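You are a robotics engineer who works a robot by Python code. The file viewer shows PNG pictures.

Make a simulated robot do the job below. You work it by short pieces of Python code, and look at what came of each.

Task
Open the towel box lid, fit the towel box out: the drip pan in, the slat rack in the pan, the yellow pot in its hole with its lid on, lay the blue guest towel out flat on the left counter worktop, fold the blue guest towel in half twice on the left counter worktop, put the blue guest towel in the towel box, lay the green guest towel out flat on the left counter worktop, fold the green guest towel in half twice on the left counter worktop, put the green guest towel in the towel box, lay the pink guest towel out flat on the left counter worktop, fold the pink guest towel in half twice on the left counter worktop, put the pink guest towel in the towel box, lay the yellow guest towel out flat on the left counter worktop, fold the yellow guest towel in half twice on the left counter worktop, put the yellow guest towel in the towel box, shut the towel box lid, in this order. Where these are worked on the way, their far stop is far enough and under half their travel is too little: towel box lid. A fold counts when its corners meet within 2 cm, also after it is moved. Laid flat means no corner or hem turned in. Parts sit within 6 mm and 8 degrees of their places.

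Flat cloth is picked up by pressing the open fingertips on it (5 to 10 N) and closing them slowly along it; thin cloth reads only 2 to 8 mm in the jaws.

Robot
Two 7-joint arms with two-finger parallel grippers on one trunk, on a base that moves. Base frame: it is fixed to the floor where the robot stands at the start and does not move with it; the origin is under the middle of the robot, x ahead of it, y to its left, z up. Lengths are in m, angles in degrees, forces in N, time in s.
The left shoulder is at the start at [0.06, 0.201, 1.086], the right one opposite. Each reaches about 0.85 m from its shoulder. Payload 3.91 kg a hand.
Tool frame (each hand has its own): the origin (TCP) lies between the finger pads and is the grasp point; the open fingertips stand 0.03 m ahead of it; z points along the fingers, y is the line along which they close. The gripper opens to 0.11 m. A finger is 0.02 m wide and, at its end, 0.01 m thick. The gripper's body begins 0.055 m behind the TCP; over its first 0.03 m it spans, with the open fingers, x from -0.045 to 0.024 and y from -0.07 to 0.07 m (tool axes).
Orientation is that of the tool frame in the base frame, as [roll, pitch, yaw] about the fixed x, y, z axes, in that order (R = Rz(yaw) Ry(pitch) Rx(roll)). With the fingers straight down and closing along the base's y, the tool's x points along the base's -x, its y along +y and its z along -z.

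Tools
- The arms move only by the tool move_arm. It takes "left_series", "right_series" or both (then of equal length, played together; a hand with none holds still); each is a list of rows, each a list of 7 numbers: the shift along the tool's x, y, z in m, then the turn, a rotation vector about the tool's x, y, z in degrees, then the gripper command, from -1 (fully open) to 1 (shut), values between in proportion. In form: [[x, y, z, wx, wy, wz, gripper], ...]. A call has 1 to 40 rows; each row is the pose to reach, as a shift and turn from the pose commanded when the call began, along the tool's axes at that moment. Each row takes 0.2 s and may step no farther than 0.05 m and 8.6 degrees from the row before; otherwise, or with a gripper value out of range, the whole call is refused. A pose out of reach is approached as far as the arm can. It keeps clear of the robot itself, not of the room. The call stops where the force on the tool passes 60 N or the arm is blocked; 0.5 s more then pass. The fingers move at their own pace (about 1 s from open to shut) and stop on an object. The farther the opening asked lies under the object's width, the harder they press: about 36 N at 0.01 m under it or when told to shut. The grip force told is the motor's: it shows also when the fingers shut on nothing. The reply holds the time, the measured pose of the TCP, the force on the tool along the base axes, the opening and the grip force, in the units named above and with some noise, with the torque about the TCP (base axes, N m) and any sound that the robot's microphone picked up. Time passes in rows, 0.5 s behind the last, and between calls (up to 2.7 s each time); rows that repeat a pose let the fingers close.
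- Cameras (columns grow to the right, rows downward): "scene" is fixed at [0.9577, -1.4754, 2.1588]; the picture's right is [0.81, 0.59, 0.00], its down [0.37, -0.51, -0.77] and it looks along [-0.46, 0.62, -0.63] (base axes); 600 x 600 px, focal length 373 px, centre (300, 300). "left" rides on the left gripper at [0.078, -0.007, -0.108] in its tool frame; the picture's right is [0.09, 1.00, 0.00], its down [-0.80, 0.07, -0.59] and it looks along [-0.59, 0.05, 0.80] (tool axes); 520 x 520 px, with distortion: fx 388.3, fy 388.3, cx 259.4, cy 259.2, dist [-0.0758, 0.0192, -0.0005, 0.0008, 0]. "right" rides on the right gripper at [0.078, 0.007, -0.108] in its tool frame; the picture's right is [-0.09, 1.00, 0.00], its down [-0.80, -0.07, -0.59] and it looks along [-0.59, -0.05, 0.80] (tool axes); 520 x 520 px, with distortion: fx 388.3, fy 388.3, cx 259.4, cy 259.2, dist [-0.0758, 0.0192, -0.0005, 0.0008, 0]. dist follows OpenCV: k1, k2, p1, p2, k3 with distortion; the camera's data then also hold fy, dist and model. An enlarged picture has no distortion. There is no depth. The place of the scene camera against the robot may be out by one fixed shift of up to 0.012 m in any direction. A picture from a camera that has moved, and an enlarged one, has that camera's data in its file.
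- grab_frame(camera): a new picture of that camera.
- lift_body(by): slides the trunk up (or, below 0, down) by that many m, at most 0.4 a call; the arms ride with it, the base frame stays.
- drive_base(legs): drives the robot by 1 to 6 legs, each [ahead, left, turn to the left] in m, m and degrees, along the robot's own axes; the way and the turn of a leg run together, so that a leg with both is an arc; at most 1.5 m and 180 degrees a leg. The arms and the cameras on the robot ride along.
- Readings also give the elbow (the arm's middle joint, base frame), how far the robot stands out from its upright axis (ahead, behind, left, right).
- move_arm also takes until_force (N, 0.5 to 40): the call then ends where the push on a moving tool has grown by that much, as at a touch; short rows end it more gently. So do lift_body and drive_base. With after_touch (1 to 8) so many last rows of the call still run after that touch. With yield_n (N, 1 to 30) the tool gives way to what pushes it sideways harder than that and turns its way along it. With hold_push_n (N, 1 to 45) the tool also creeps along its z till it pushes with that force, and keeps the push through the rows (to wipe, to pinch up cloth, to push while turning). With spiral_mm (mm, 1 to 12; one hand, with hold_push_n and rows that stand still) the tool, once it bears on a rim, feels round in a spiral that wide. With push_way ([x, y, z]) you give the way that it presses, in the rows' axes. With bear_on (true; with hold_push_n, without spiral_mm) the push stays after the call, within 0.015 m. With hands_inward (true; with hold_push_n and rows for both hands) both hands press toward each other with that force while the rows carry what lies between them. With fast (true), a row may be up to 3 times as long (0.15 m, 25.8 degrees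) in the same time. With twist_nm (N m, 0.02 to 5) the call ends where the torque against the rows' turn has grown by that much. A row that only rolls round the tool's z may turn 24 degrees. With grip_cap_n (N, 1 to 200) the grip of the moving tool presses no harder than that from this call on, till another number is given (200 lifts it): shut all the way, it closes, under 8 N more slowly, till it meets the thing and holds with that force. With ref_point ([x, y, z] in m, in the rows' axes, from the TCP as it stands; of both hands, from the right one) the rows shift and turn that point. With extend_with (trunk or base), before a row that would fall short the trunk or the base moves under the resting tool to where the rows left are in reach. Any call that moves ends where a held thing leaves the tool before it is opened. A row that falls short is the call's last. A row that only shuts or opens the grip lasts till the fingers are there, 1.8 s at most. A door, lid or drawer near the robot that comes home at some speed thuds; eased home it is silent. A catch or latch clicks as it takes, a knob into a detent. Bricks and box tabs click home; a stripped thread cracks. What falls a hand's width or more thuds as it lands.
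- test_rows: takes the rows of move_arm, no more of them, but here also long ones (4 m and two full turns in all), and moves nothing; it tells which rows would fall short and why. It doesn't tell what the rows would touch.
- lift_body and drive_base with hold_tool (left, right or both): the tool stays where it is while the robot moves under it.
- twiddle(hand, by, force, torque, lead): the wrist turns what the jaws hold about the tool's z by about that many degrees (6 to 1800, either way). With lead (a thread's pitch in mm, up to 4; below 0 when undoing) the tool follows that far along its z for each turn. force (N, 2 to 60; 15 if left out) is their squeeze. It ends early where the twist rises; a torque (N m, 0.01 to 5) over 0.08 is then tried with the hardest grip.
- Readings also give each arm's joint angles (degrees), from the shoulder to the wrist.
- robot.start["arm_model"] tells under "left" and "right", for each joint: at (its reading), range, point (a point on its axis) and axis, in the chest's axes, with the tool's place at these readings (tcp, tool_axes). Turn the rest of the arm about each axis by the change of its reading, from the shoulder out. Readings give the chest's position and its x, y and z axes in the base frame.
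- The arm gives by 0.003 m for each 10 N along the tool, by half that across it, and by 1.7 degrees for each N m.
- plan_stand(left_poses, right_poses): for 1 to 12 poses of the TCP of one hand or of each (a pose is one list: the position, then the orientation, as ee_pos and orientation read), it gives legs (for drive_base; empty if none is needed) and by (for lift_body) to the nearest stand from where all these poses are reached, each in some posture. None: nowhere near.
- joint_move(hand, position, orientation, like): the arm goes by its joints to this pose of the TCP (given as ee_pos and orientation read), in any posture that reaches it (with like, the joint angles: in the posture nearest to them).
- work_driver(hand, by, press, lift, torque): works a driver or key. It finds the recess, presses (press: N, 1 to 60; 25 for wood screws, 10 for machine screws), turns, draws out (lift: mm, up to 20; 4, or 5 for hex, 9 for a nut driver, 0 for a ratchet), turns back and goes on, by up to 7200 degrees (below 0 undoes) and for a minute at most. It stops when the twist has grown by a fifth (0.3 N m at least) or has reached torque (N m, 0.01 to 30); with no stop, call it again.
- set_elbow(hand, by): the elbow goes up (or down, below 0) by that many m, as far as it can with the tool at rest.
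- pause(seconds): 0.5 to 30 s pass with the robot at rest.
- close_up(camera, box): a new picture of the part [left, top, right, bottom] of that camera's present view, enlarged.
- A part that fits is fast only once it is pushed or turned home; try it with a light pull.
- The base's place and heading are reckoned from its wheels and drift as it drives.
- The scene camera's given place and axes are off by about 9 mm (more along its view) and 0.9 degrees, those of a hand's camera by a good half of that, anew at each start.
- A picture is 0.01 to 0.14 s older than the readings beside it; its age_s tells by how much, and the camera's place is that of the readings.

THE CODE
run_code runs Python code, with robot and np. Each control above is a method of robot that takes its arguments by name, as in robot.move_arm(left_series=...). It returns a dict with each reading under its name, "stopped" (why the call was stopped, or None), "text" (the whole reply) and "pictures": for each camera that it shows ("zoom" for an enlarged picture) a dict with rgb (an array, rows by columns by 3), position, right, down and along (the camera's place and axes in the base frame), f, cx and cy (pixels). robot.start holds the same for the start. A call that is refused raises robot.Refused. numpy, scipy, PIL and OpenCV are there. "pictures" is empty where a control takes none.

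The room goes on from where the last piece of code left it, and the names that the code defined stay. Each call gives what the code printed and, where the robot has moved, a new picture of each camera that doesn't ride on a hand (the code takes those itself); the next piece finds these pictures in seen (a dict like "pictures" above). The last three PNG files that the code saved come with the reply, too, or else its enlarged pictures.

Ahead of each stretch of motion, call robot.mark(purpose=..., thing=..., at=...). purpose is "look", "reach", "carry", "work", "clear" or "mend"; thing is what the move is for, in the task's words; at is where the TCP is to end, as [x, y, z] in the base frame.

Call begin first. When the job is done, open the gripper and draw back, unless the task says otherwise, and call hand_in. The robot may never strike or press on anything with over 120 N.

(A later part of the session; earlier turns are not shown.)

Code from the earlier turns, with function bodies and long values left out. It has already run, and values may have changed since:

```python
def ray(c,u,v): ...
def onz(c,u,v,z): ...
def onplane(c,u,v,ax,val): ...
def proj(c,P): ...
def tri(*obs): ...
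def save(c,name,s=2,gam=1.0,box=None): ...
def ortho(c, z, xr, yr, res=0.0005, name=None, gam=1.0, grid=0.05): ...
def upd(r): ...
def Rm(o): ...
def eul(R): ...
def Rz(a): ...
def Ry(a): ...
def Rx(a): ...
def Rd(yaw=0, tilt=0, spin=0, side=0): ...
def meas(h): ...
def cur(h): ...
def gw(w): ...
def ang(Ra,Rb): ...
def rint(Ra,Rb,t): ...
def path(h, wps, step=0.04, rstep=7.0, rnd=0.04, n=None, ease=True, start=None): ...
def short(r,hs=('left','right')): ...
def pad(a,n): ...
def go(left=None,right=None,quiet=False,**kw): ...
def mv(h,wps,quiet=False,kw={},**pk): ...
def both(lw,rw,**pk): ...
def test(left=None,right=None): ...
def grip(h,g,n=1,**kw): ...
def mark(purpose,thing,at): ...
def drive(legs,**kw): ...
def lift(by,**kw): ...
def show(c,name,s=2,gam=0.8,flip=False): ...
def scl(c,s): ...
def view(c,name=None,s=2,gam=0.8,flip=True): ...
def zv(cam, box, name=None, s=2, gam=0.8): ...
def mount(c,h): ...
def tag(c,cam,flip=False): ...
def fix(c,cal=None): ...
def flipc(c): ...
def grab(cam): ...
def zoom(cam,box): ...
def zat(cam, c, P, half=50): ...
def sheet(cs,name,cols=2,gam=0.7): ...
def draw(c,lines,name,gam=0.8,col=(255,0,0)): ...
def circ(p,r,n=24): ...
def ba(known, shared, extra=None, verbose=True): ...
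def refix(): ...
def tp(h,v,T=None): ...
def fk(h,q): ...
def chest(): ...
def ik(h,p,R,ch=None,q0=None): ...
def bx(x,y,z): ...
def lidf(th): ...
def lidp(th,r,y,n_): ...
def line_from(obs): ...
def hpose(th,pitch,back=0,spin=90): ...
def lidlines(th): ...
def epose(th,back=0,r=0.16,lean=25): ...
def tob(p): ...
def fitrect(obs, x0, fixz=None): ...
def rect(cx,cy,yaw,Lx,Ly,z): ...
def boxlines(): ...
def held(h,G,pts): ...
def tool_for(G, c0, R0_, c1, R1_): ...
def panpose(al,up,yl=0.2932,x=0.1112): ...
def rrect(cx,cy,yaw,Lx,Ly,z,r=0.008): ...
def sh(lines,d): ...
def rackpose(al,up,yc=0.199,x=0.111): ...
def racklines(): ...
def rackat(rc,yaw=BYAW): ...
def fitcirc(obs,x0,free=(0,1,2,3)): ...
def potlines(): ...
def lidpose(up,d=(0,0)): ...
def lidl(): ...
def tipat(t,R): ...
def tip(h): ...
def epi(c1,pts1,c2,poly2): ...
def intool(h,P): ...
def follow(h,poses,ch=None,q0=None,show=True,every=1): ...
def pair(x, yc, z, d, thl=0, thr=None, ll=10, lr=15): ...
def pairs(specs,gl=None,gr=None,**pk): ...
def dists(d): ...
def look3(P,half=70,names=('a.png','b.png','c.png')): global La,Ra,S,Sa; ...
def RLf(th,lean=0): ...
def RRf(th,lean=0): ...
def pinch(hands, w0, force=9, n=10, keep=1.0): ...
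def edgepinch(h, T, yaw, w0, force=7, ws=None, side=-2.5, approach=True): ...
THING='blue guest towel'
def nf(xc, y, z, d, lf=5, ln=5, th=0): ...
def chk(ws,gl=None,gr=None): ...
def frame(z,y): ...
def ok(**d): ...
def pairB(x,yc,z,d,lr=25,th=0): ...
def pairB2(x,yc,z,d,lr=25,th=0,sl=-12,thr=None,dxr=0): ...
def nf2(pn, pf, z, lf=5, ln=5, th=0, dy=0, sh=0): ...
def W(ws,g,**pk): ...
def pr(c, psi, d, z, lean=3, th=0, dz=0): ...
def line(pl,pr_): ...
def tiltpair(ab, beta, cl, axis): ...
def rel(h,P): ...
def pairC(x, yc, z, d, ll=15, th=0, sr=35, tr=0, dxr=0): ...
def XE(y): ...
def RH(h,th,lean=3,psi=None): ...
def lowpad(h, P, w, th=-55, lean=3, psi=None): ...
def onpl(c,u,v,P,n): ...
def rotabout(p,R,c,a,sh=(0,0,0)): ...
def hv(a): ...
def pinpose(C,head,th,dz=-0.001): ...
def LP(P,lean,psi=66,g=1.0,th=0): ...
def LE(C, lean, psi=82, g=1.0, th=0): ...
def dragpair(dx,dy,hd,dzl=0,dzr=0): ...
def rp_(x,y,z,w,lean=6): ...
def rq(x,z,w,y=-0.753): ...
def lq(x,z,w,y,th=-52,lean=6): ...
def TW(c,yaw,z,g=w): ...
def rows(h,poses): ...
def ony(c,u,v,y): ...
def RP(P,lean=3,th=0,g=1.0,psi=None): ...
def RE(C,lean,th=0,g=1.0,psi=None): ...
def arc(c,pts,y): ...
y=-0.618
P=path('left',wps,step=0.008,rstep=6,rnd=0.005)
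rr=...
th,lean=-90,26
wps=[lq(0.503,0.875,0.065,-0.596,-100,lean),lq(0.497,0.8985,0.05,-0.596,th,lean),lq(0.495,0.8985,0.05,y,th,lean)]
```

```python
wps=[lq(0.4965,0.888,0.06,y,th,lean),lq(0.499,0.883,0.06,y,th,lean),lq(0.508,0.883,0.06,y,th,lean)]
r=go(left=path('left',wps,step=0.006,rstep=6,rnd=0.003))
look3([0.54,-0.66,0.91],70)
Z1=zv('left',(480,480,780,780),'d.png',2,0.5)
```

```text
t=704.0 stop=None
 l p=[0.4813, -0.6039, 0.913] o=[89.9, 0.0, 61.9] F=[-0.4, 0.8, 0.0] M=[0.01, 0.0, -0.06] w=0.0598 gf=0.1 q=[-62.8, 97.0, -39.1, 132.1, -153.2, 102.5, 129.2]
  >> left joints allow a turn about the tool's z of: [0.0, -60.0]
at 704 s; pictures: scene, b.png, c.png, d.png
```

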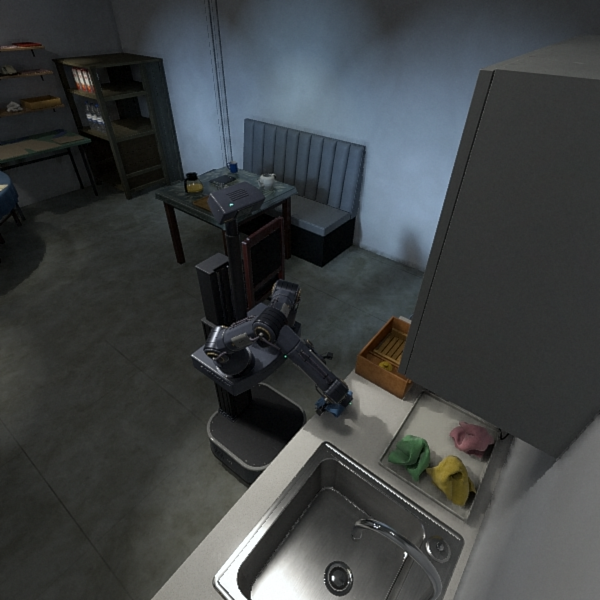

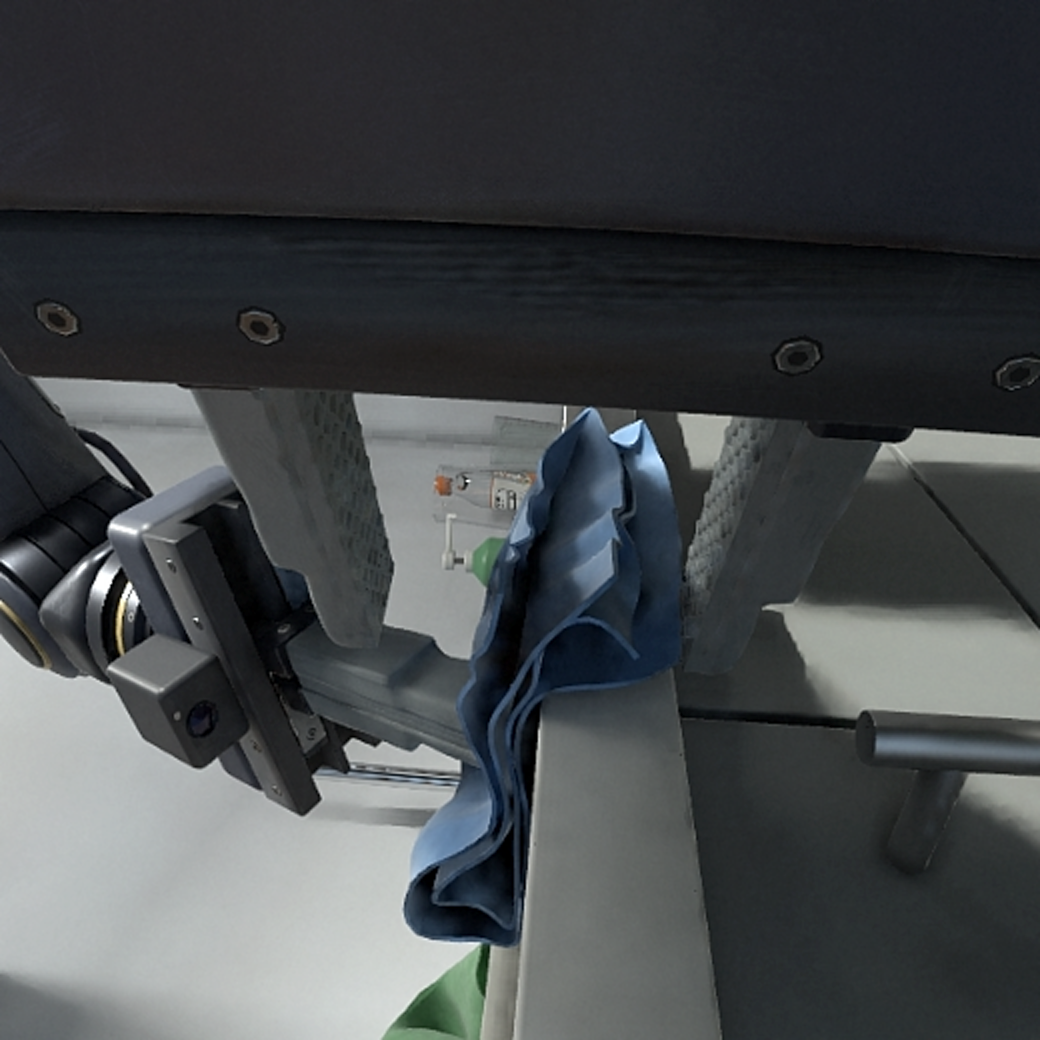

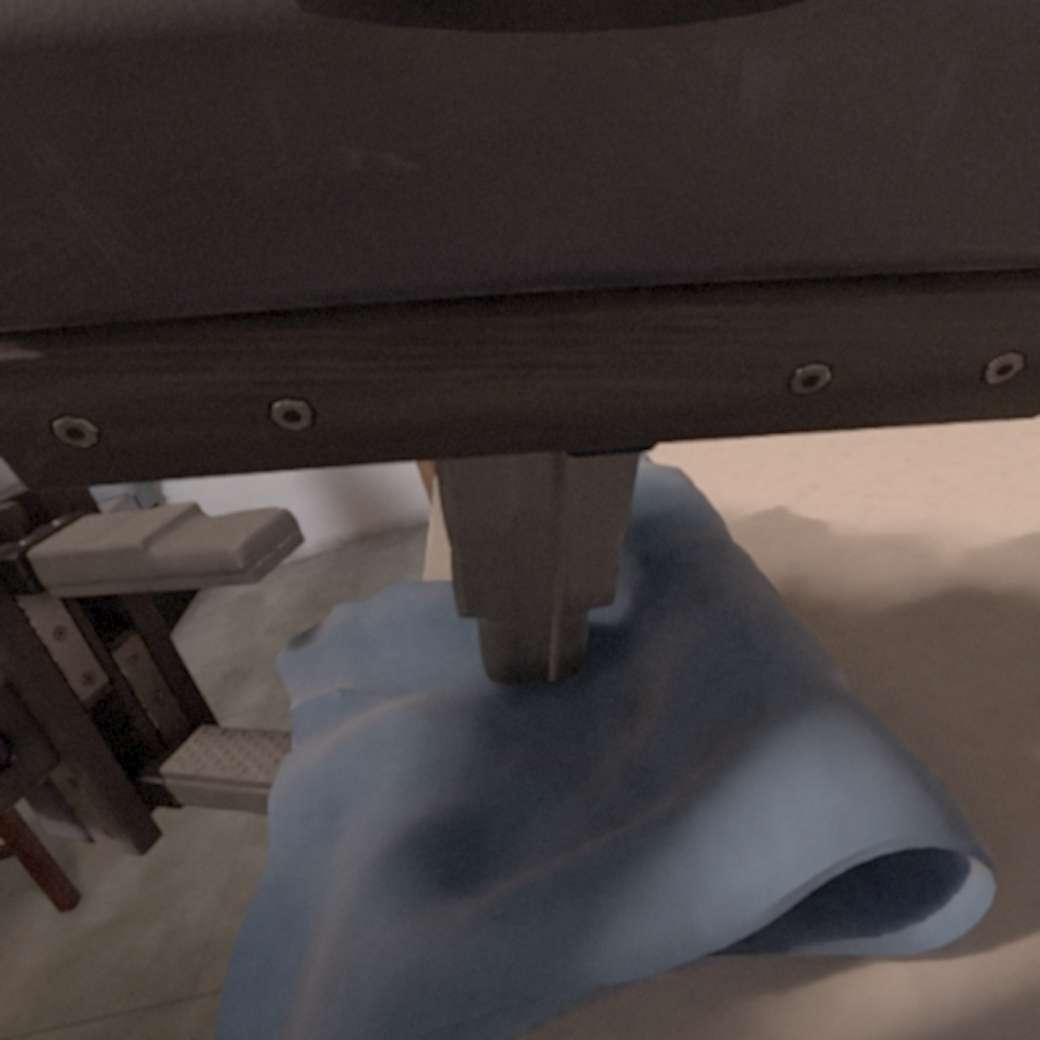

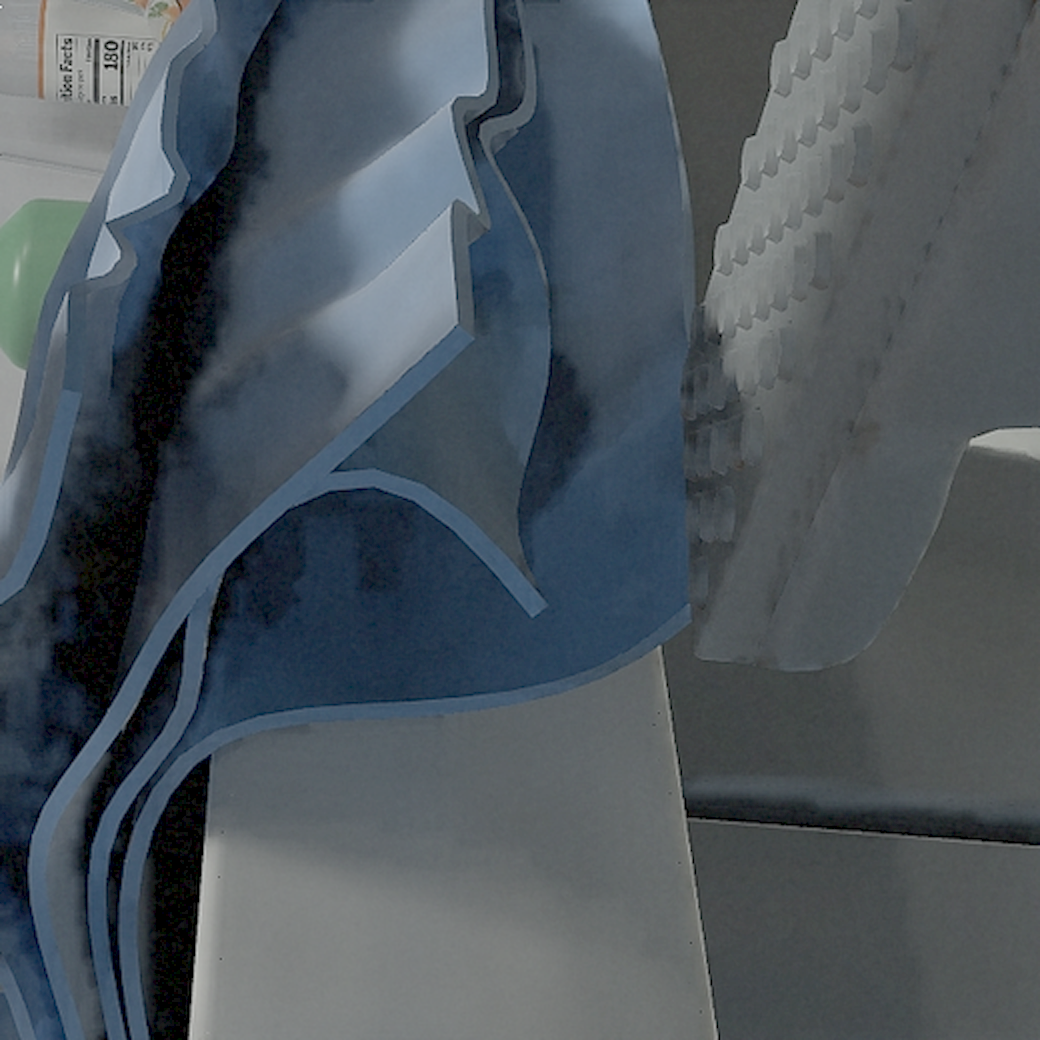

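```python
wps=[lq(0.5165,0.883,0.06,y,th,lean),lq(0.5165,0.8935,0.05,y,th,lean)]
r=go(left=path('left',wps,step=0.005,rstep=6,rnd=0.002))
look3([0.54,-0.66,0.91],70)
Z1=zv('left',(480,480,780,780),'d.png',2,0.5)
```

```text
t=705.3 stop=None
 l p=[0.4901, -0.6039, 0.918] o=[90.0, 0.0, 61.9] F=[-0.5, 0.6, 0.2] M=[0.04, 0.02, -0.04] w=0.0504 gf=0.1 q=[-62.7, 96.0, -41.0, 131.7, -155.0, 100.9, 129.5]
  >> left joints allow a turn about the tool's z of: [0.0, -50.0]
at 705 s; pictures: scene, b.png, c.png, d.png
```

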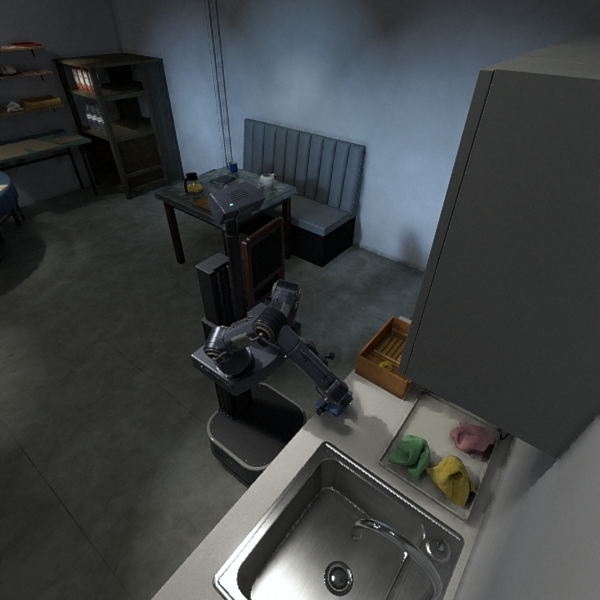

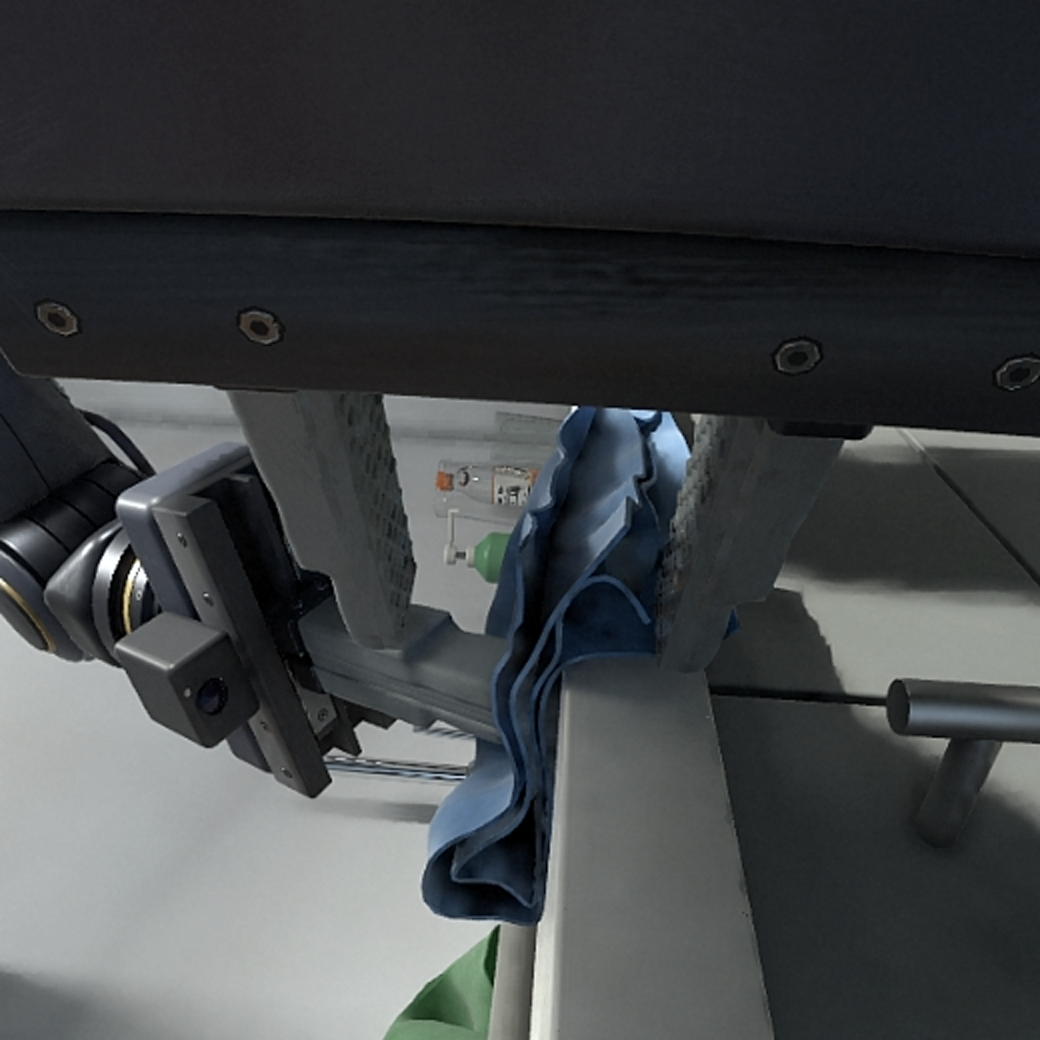

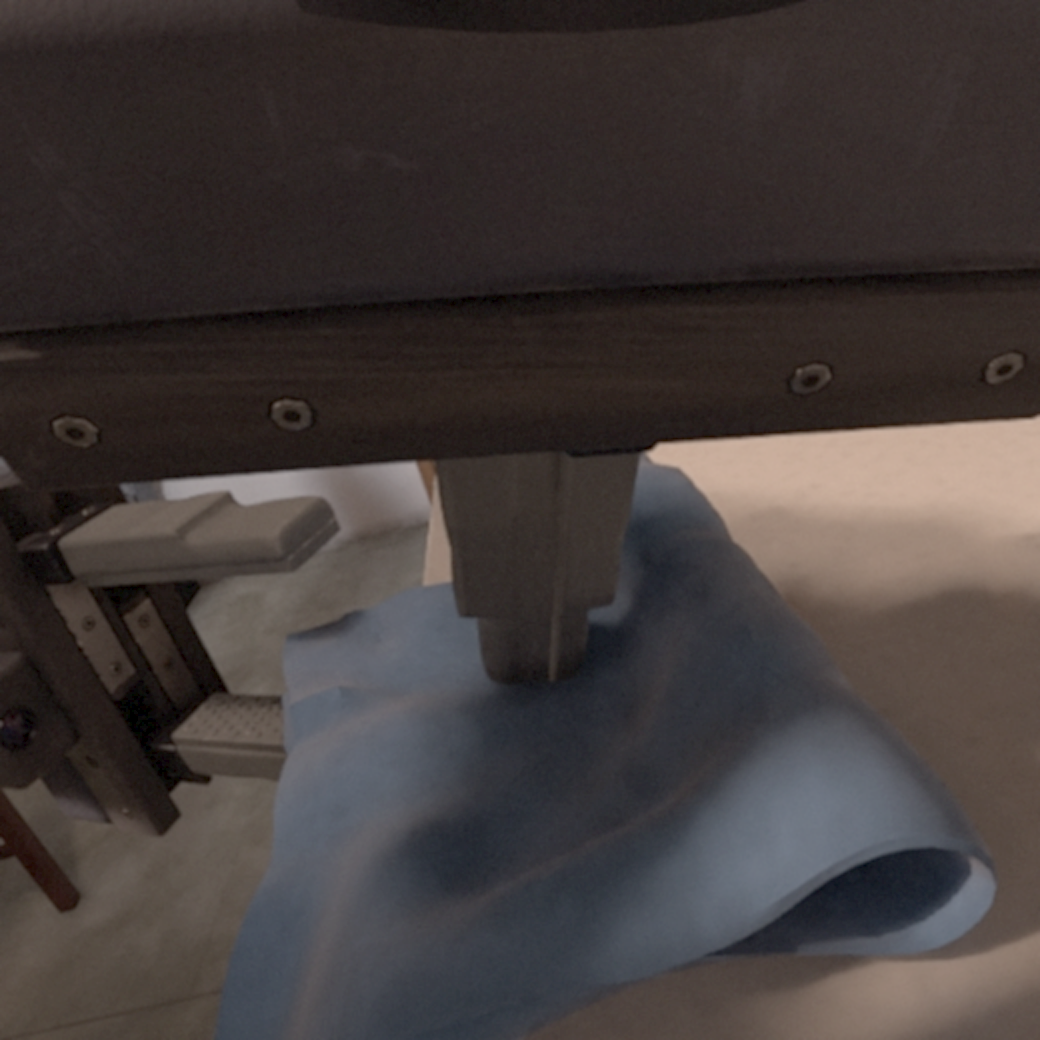

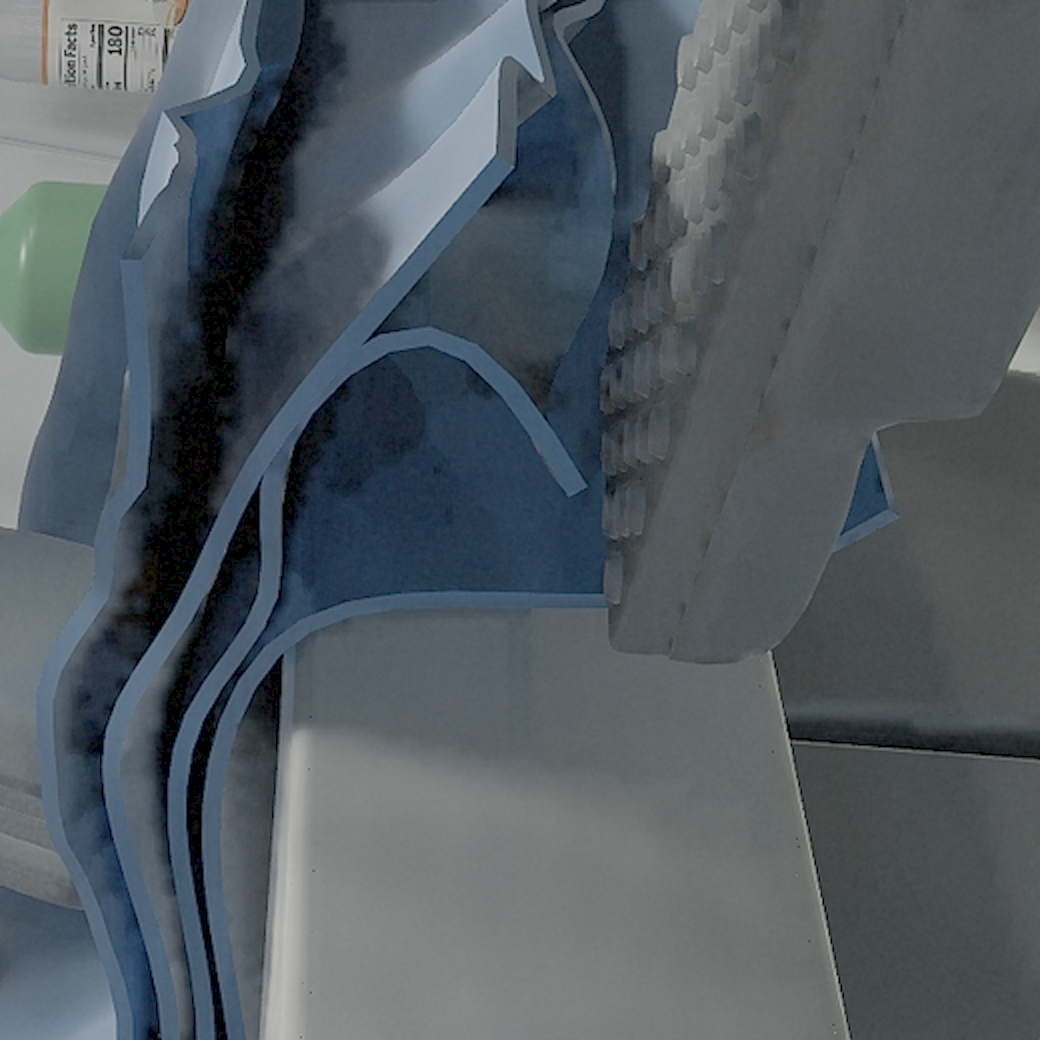

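```python
wps=[lq(0.513,0.8965,0.05,y,th,lean),lq(0.505,0.899,0.05,y,th,lean),lq(0.4965,0.905,0.04,y,th,lean)]
r=go(left=path('left',wps,step=0.005,rstep=6,rnd=0.002))
look3([0.54,-0.66,0.91],70)
Z1=zv('left',(480,480,780,780),'d.png',2,0.5)
```

```text
t=707.0 stop=None
 l p=[0.47, -0.6043, 0.9253] o=[90.1, 0.0, 62.0] F=[-0.3, 0.5, 0.2] M=[0.04, 0.02, -0.04] w=0.0400 gf=0.0 q=[-62.0, 92.9, -36.8, 135.2, -154.8, 104.3, 125.8]
  >> left joints allow a turn about the tool's z of: [0.0, -60.0]
at 707 s; pictures: scene, b.png, c.png, d.png
```

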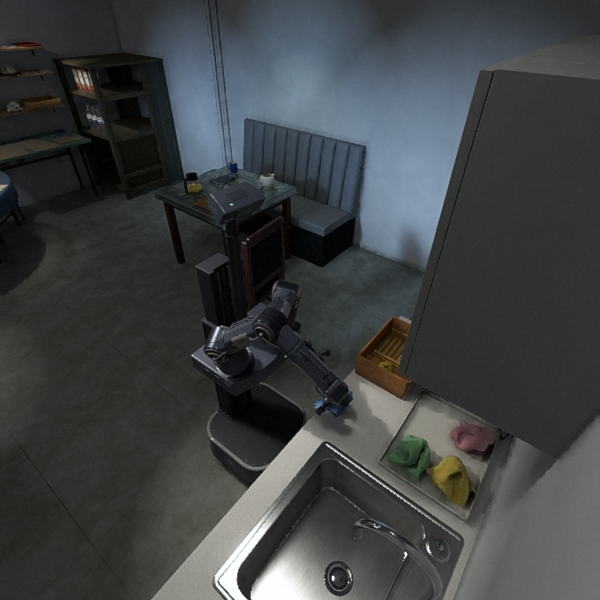

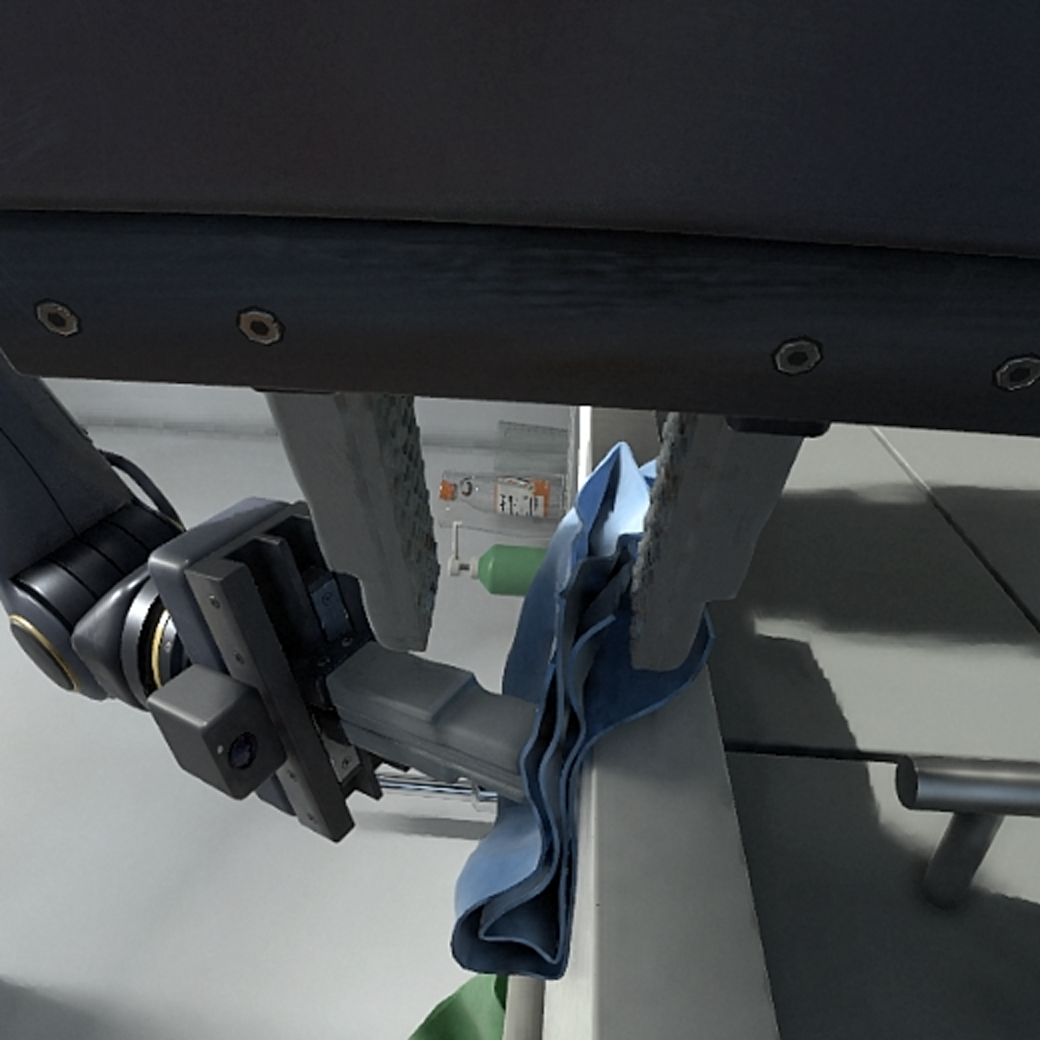

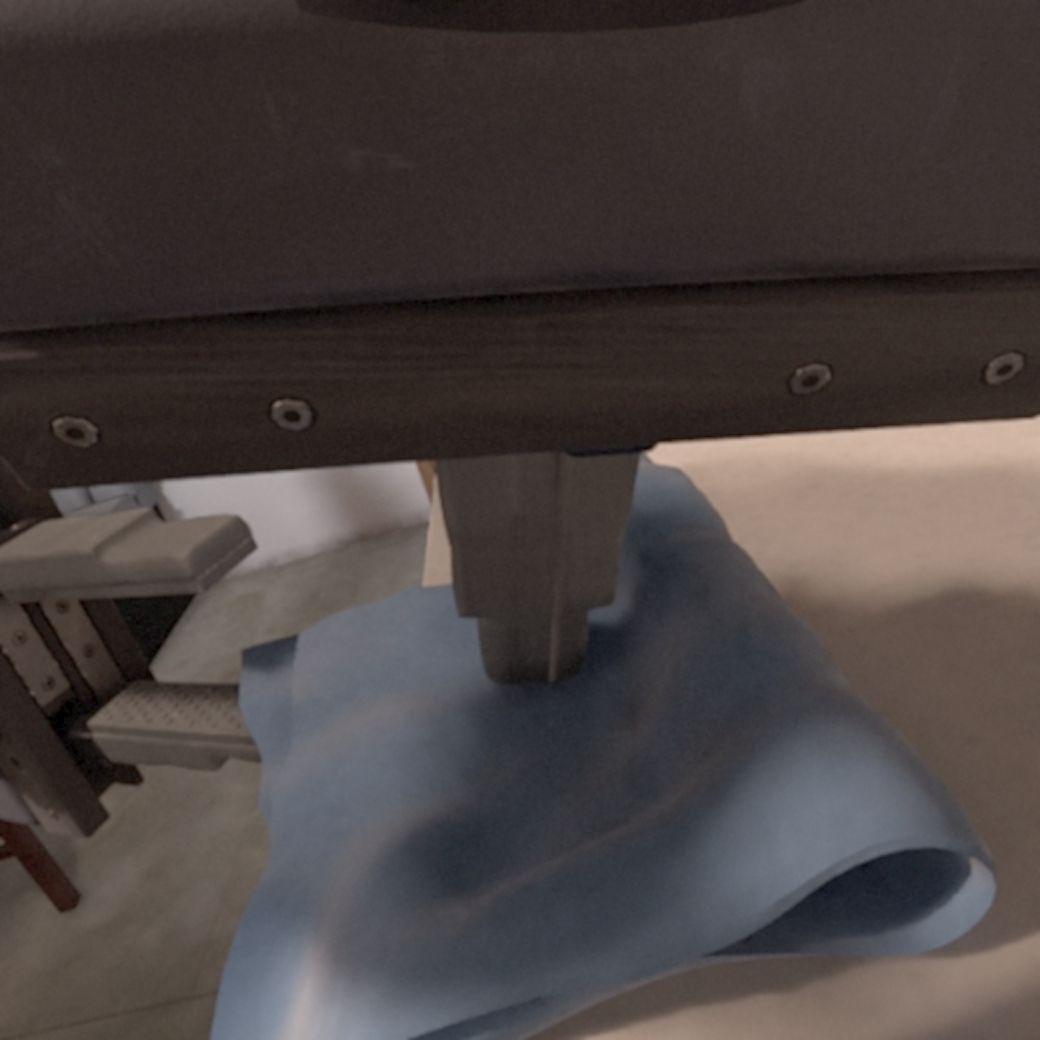

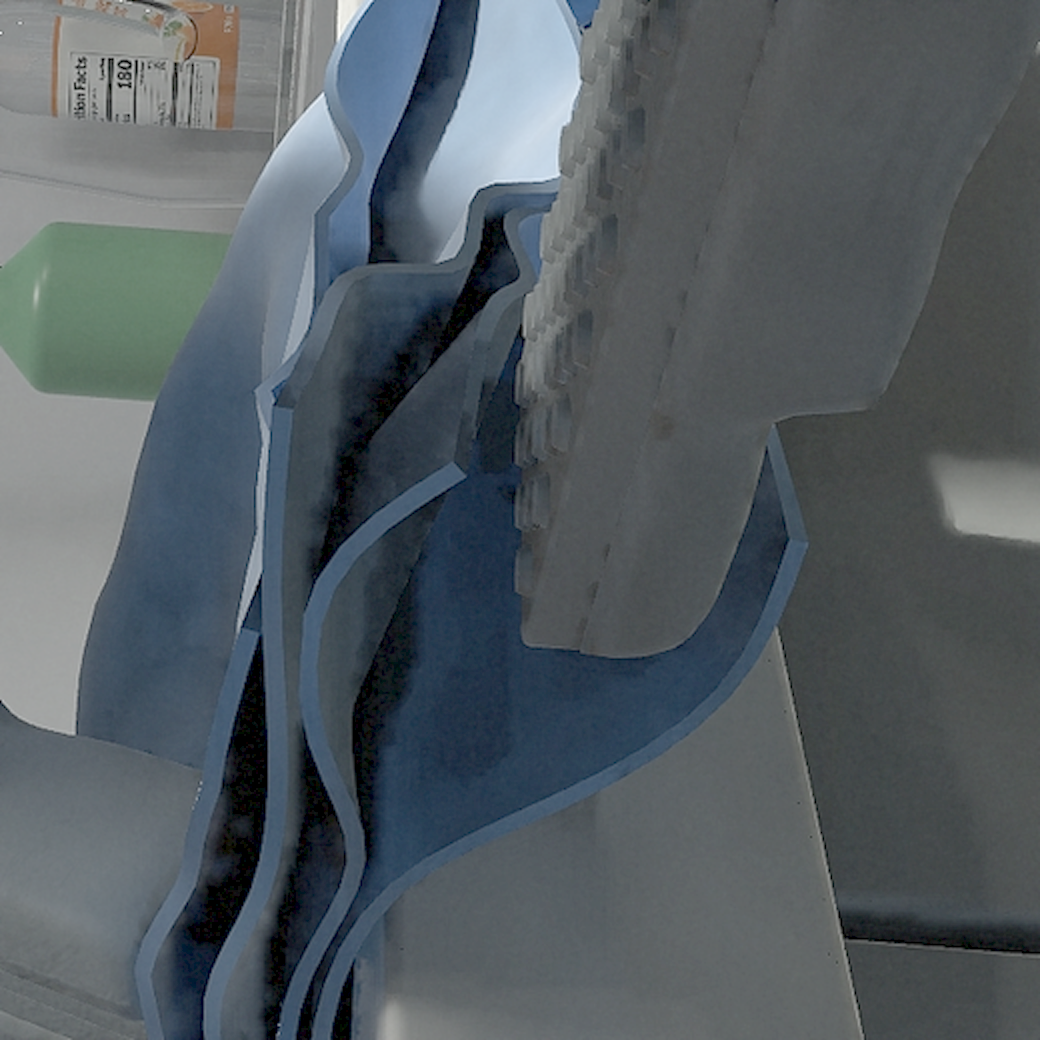

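```python
def lead(P,k=2):
    # let the grip command run k rows ahead of the pose, as the fingers start late
    G=[p[2] for p in P]; G=G[k:]+[G[-1]]*k
    return [(p,R,g) for (p,R,_),g in zip(P,G)]
mark('mend',THING,[0.484,-0.605,0.915])
P=lead(path('left',[lq(0.495,0.9105,0.0075,y,th,lean)],step=0.0016,rnd=0),2)
P=pad(P,len(P)+3)
r=go(left=P)
Z0=zv('left',(440,480,740,780),'e.png',2,0.5)
r=go(left=path('left',[lq(0.508,0.9105,0.0075,y,th,lean)],step=0.004))
Z1=zv('left',(440,440,740,740),'d.png',2,0.5)
```

```text
t=709.9 stop=None
 l p=[0.4685, -0.6035, 0.9142] o=[90.0, 0.2, 61.9] F=[-0.2, 0.7, 0.4] M=[0.04, 0.05, -0.07] w=0.0076 gf=0.1 q=[-62.3, 96.0, -36.5, 134.0, -152.6, 104.8, 127.6]
  >> left joints allow a turn about the tool's z of: [0.0, -60.0]
t=711.2 stop=None
 l p=[0.4816, -0.6043, 0.9137] o=[90.0, 0.2, 61.9] F=[-0.5, 0.8, 0.3] M=[0.04, 0.04, -0.05] w=0.0076 gf=0.1 q=[-62.9, 96.6, -39.2, 132.3, -153.5, 102.2, 129.3]
  >> left joints allow a turn about the tool's z of: [0.0, -60.0]
at 711 s; pictures: scene, e.png, d.png
```

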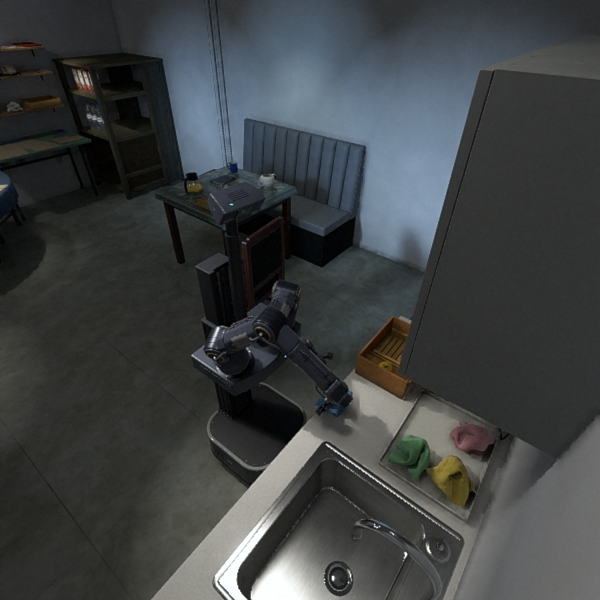

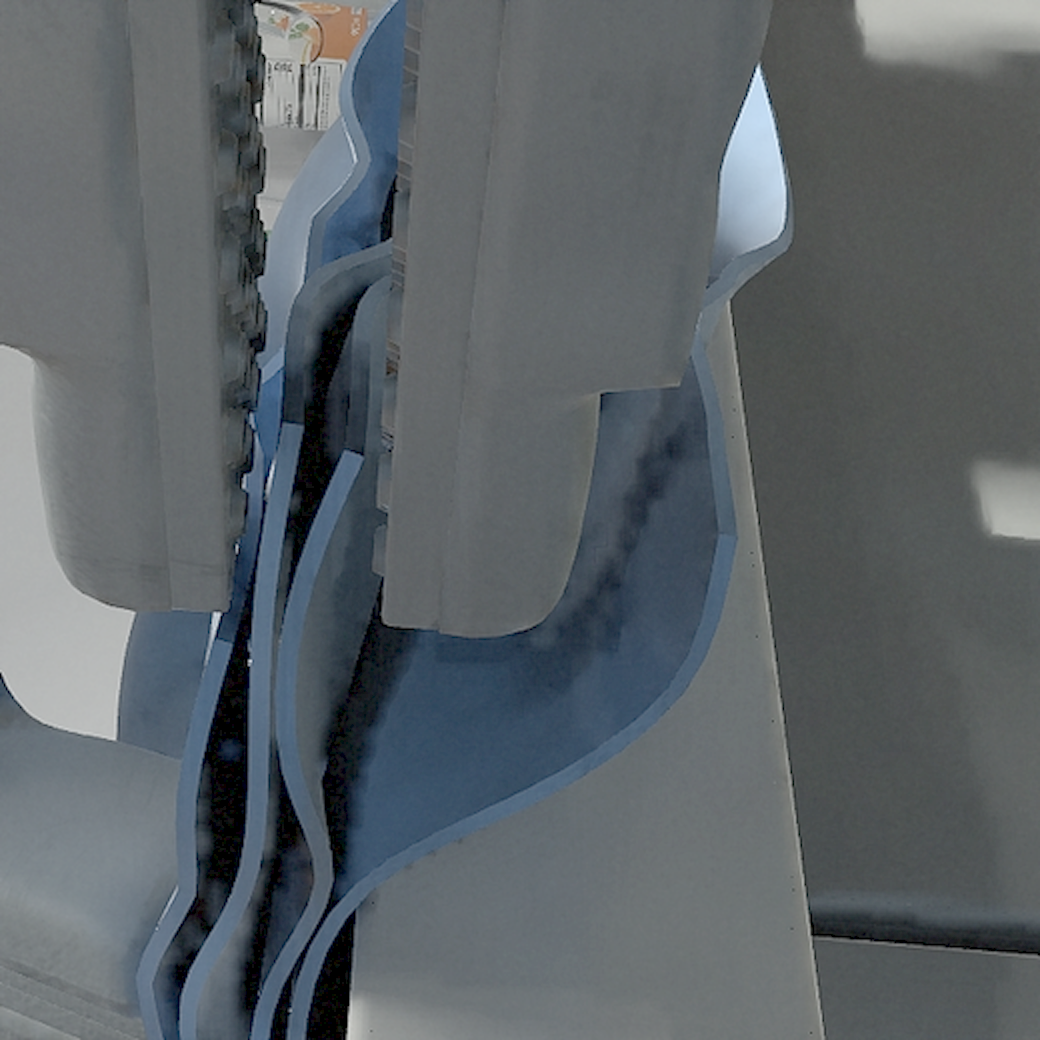

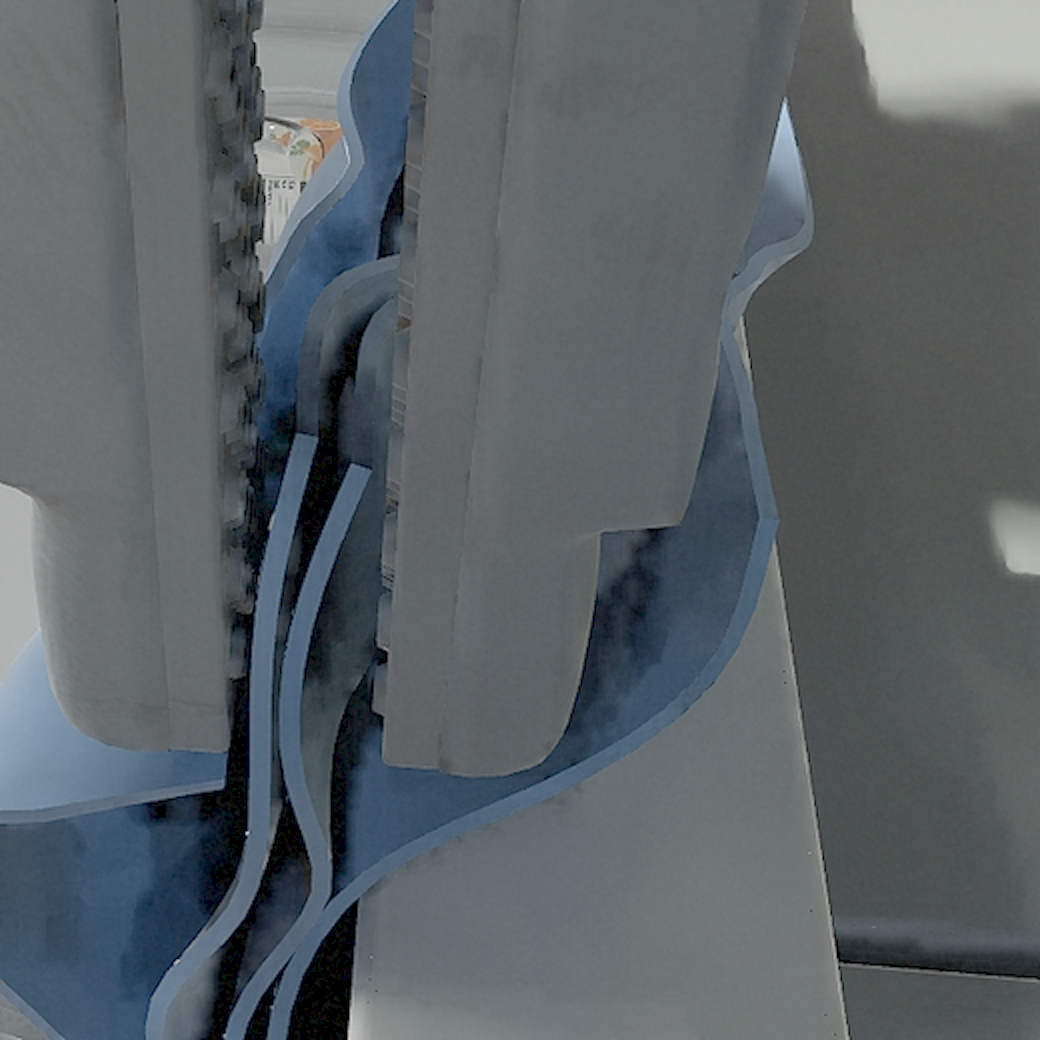

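```python
look3([0.54,-0.66,0.91],70)
Z1=zv('left',(380,540,680,840),'d.png',2,0.5)
```

```text
at 711 s; pictures: b.png, c.png, d.png
```

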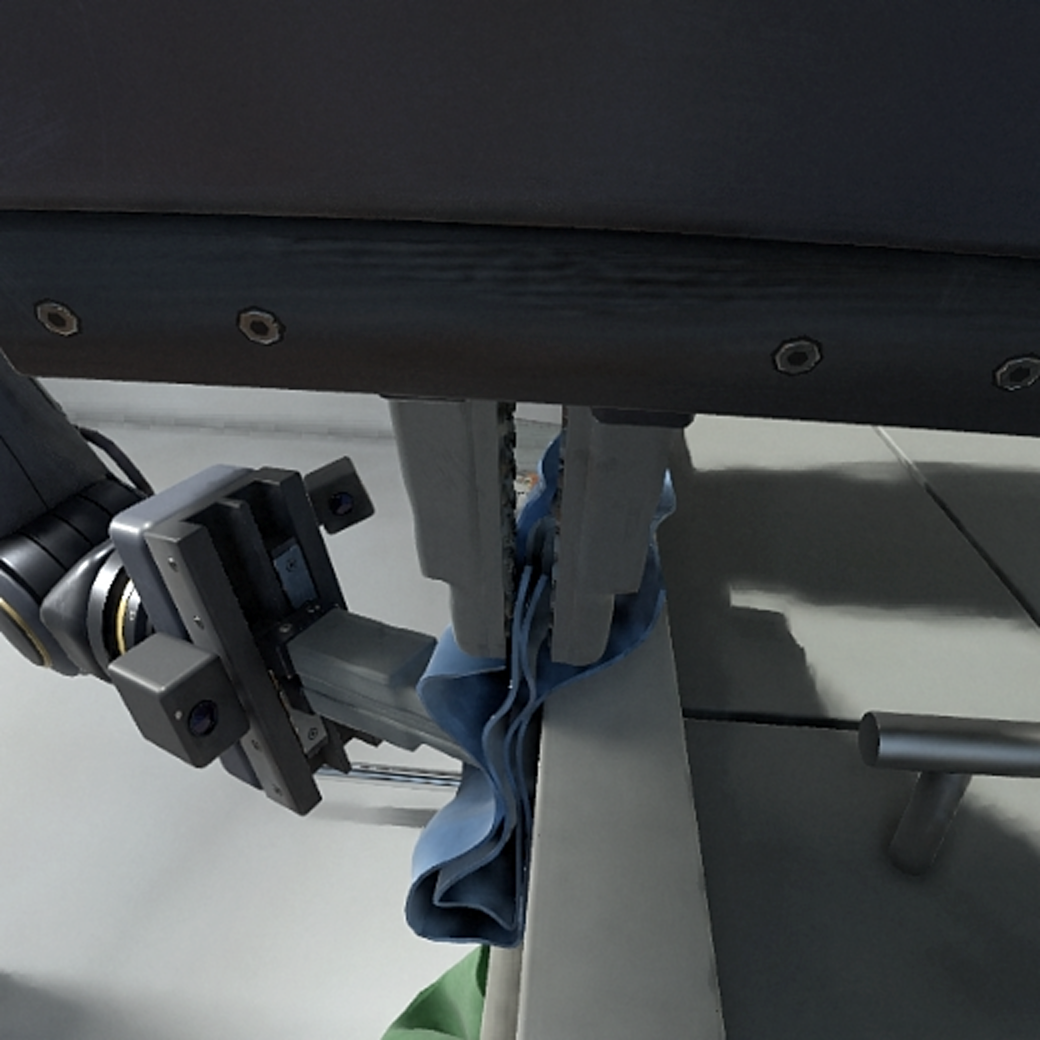

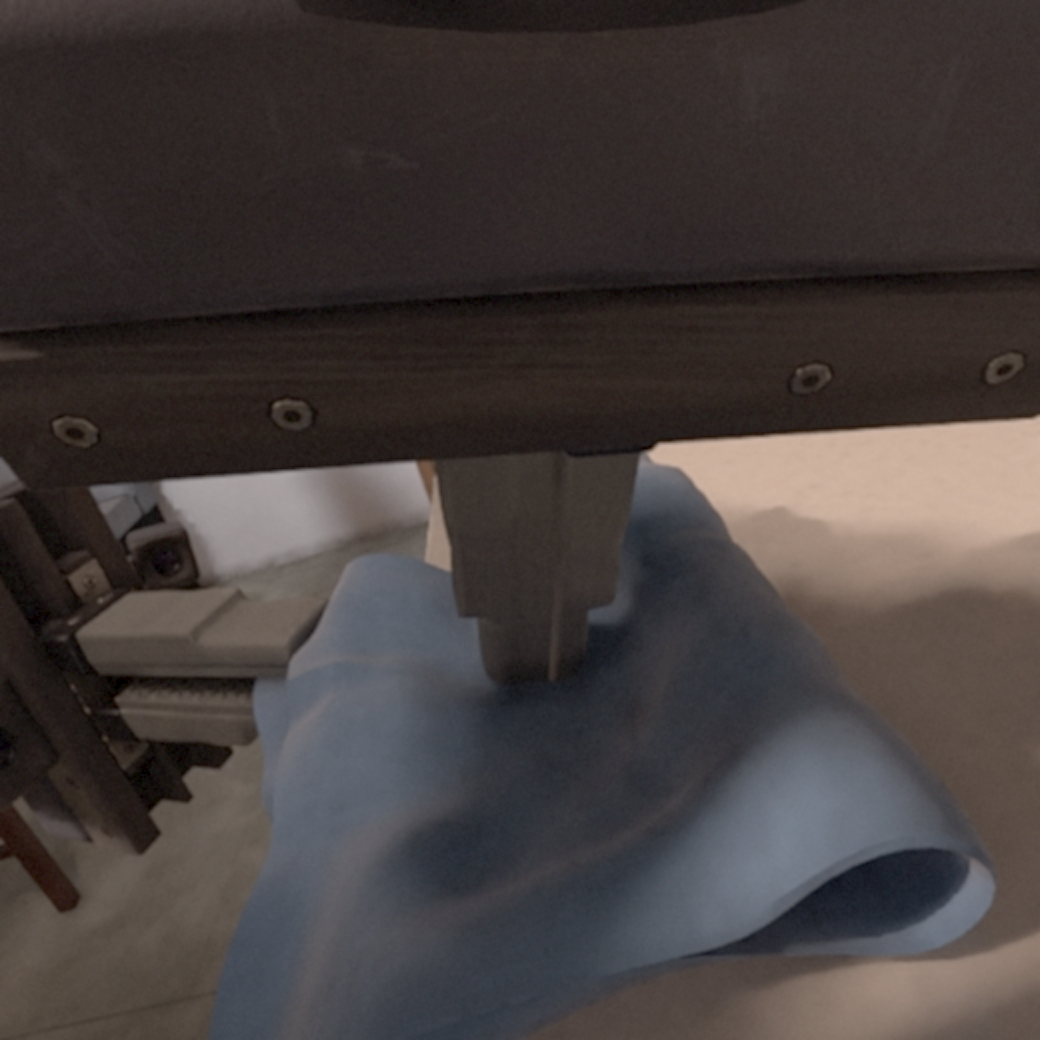

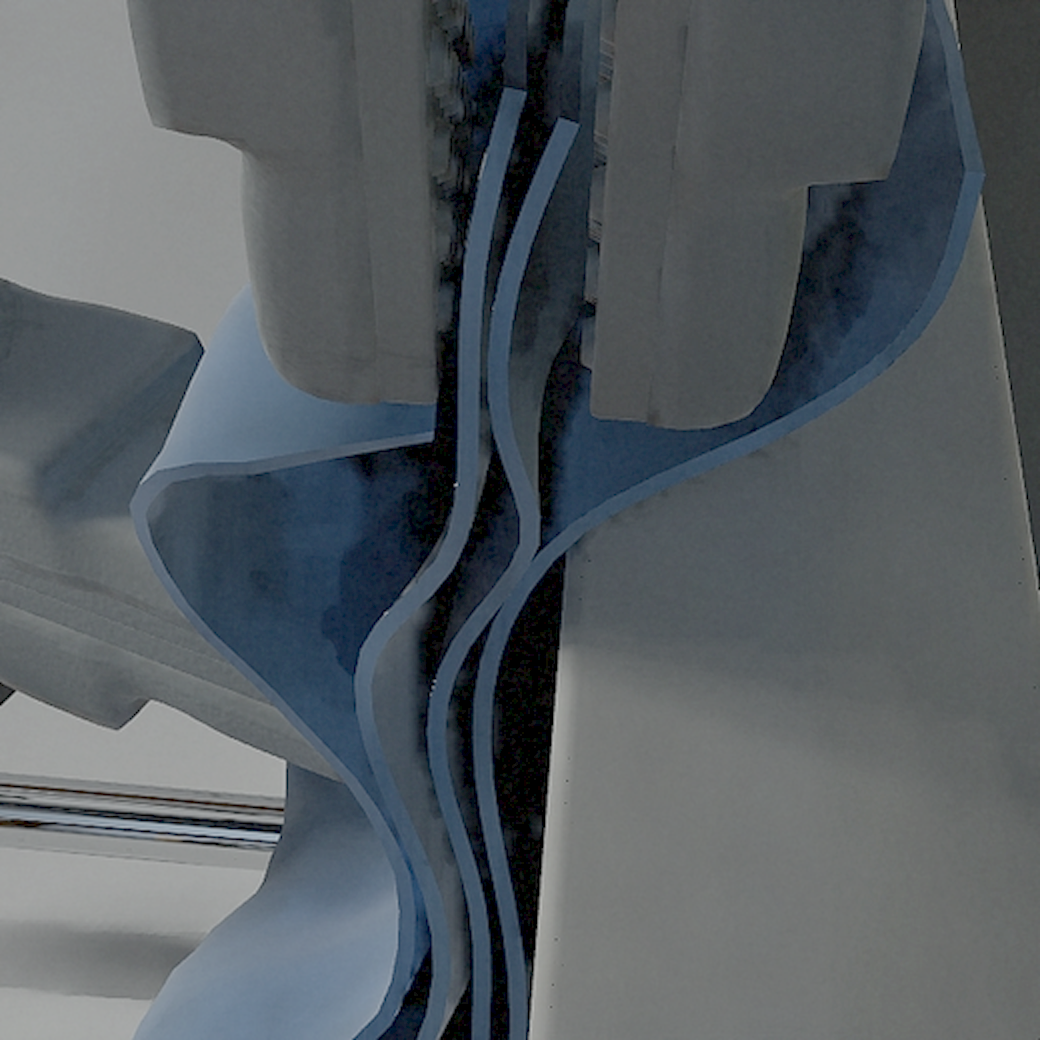

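```python
p0,R0=cur('left')
r=go(left=[(p0,R0,1.0)]*1)
Z0=zv('left',(380,480,680,780),'e.png',2,0.5)
r=go(left=[(p0,R0,gw(0.010))]*2,quiet=True)
P=lead(path('left',[lq(0.501,0.9095,0.014,y,th,lean),lq(0.500,0.9095,0.04,y,th,lean)],step=0.003,rnd=0),1)
r=go(left=pad(P,len(P)+1))
look3([0.54,-0.66,0.91],70)
Z1=zv('left',(420,500,720,800),'d.png',2,0.5)
save(Z0,'e.png',1,0.5)
```

```text
t=712.0 stop=None
 l p=[0.4819, -0.604, 0.9142] o=[90.1, 0.2, 61.9] F=[-0.4, 0.7, 0.2] M=[0.02, 0.03, -0.07] w=0.0029 gf=28.0 q=[-62.9, 96.5, -39.3, 132.3, -153.6, 102.2, 129.3]
  >> left joints allow a turn about the tool's z of: [0.0, -60.0]
t=715.1 stop=None
 l p=[0.4736, -0.6037, 0.9294] o=[90.0, 0.1, 61.9] F=[-0.1, 0.6, 0.1] M=[0.02, 0.02, -0.07] w=0.0382 gf=0.1 q=[-61.9, 92.4, -37.8, 135.1, -155.6, 103.9, 126.0]
  >> left joints allow a turn about the tool's z of: [0.0, -60.0]
at 715 s; pictures: scene, c.png, d.png, e.png
```

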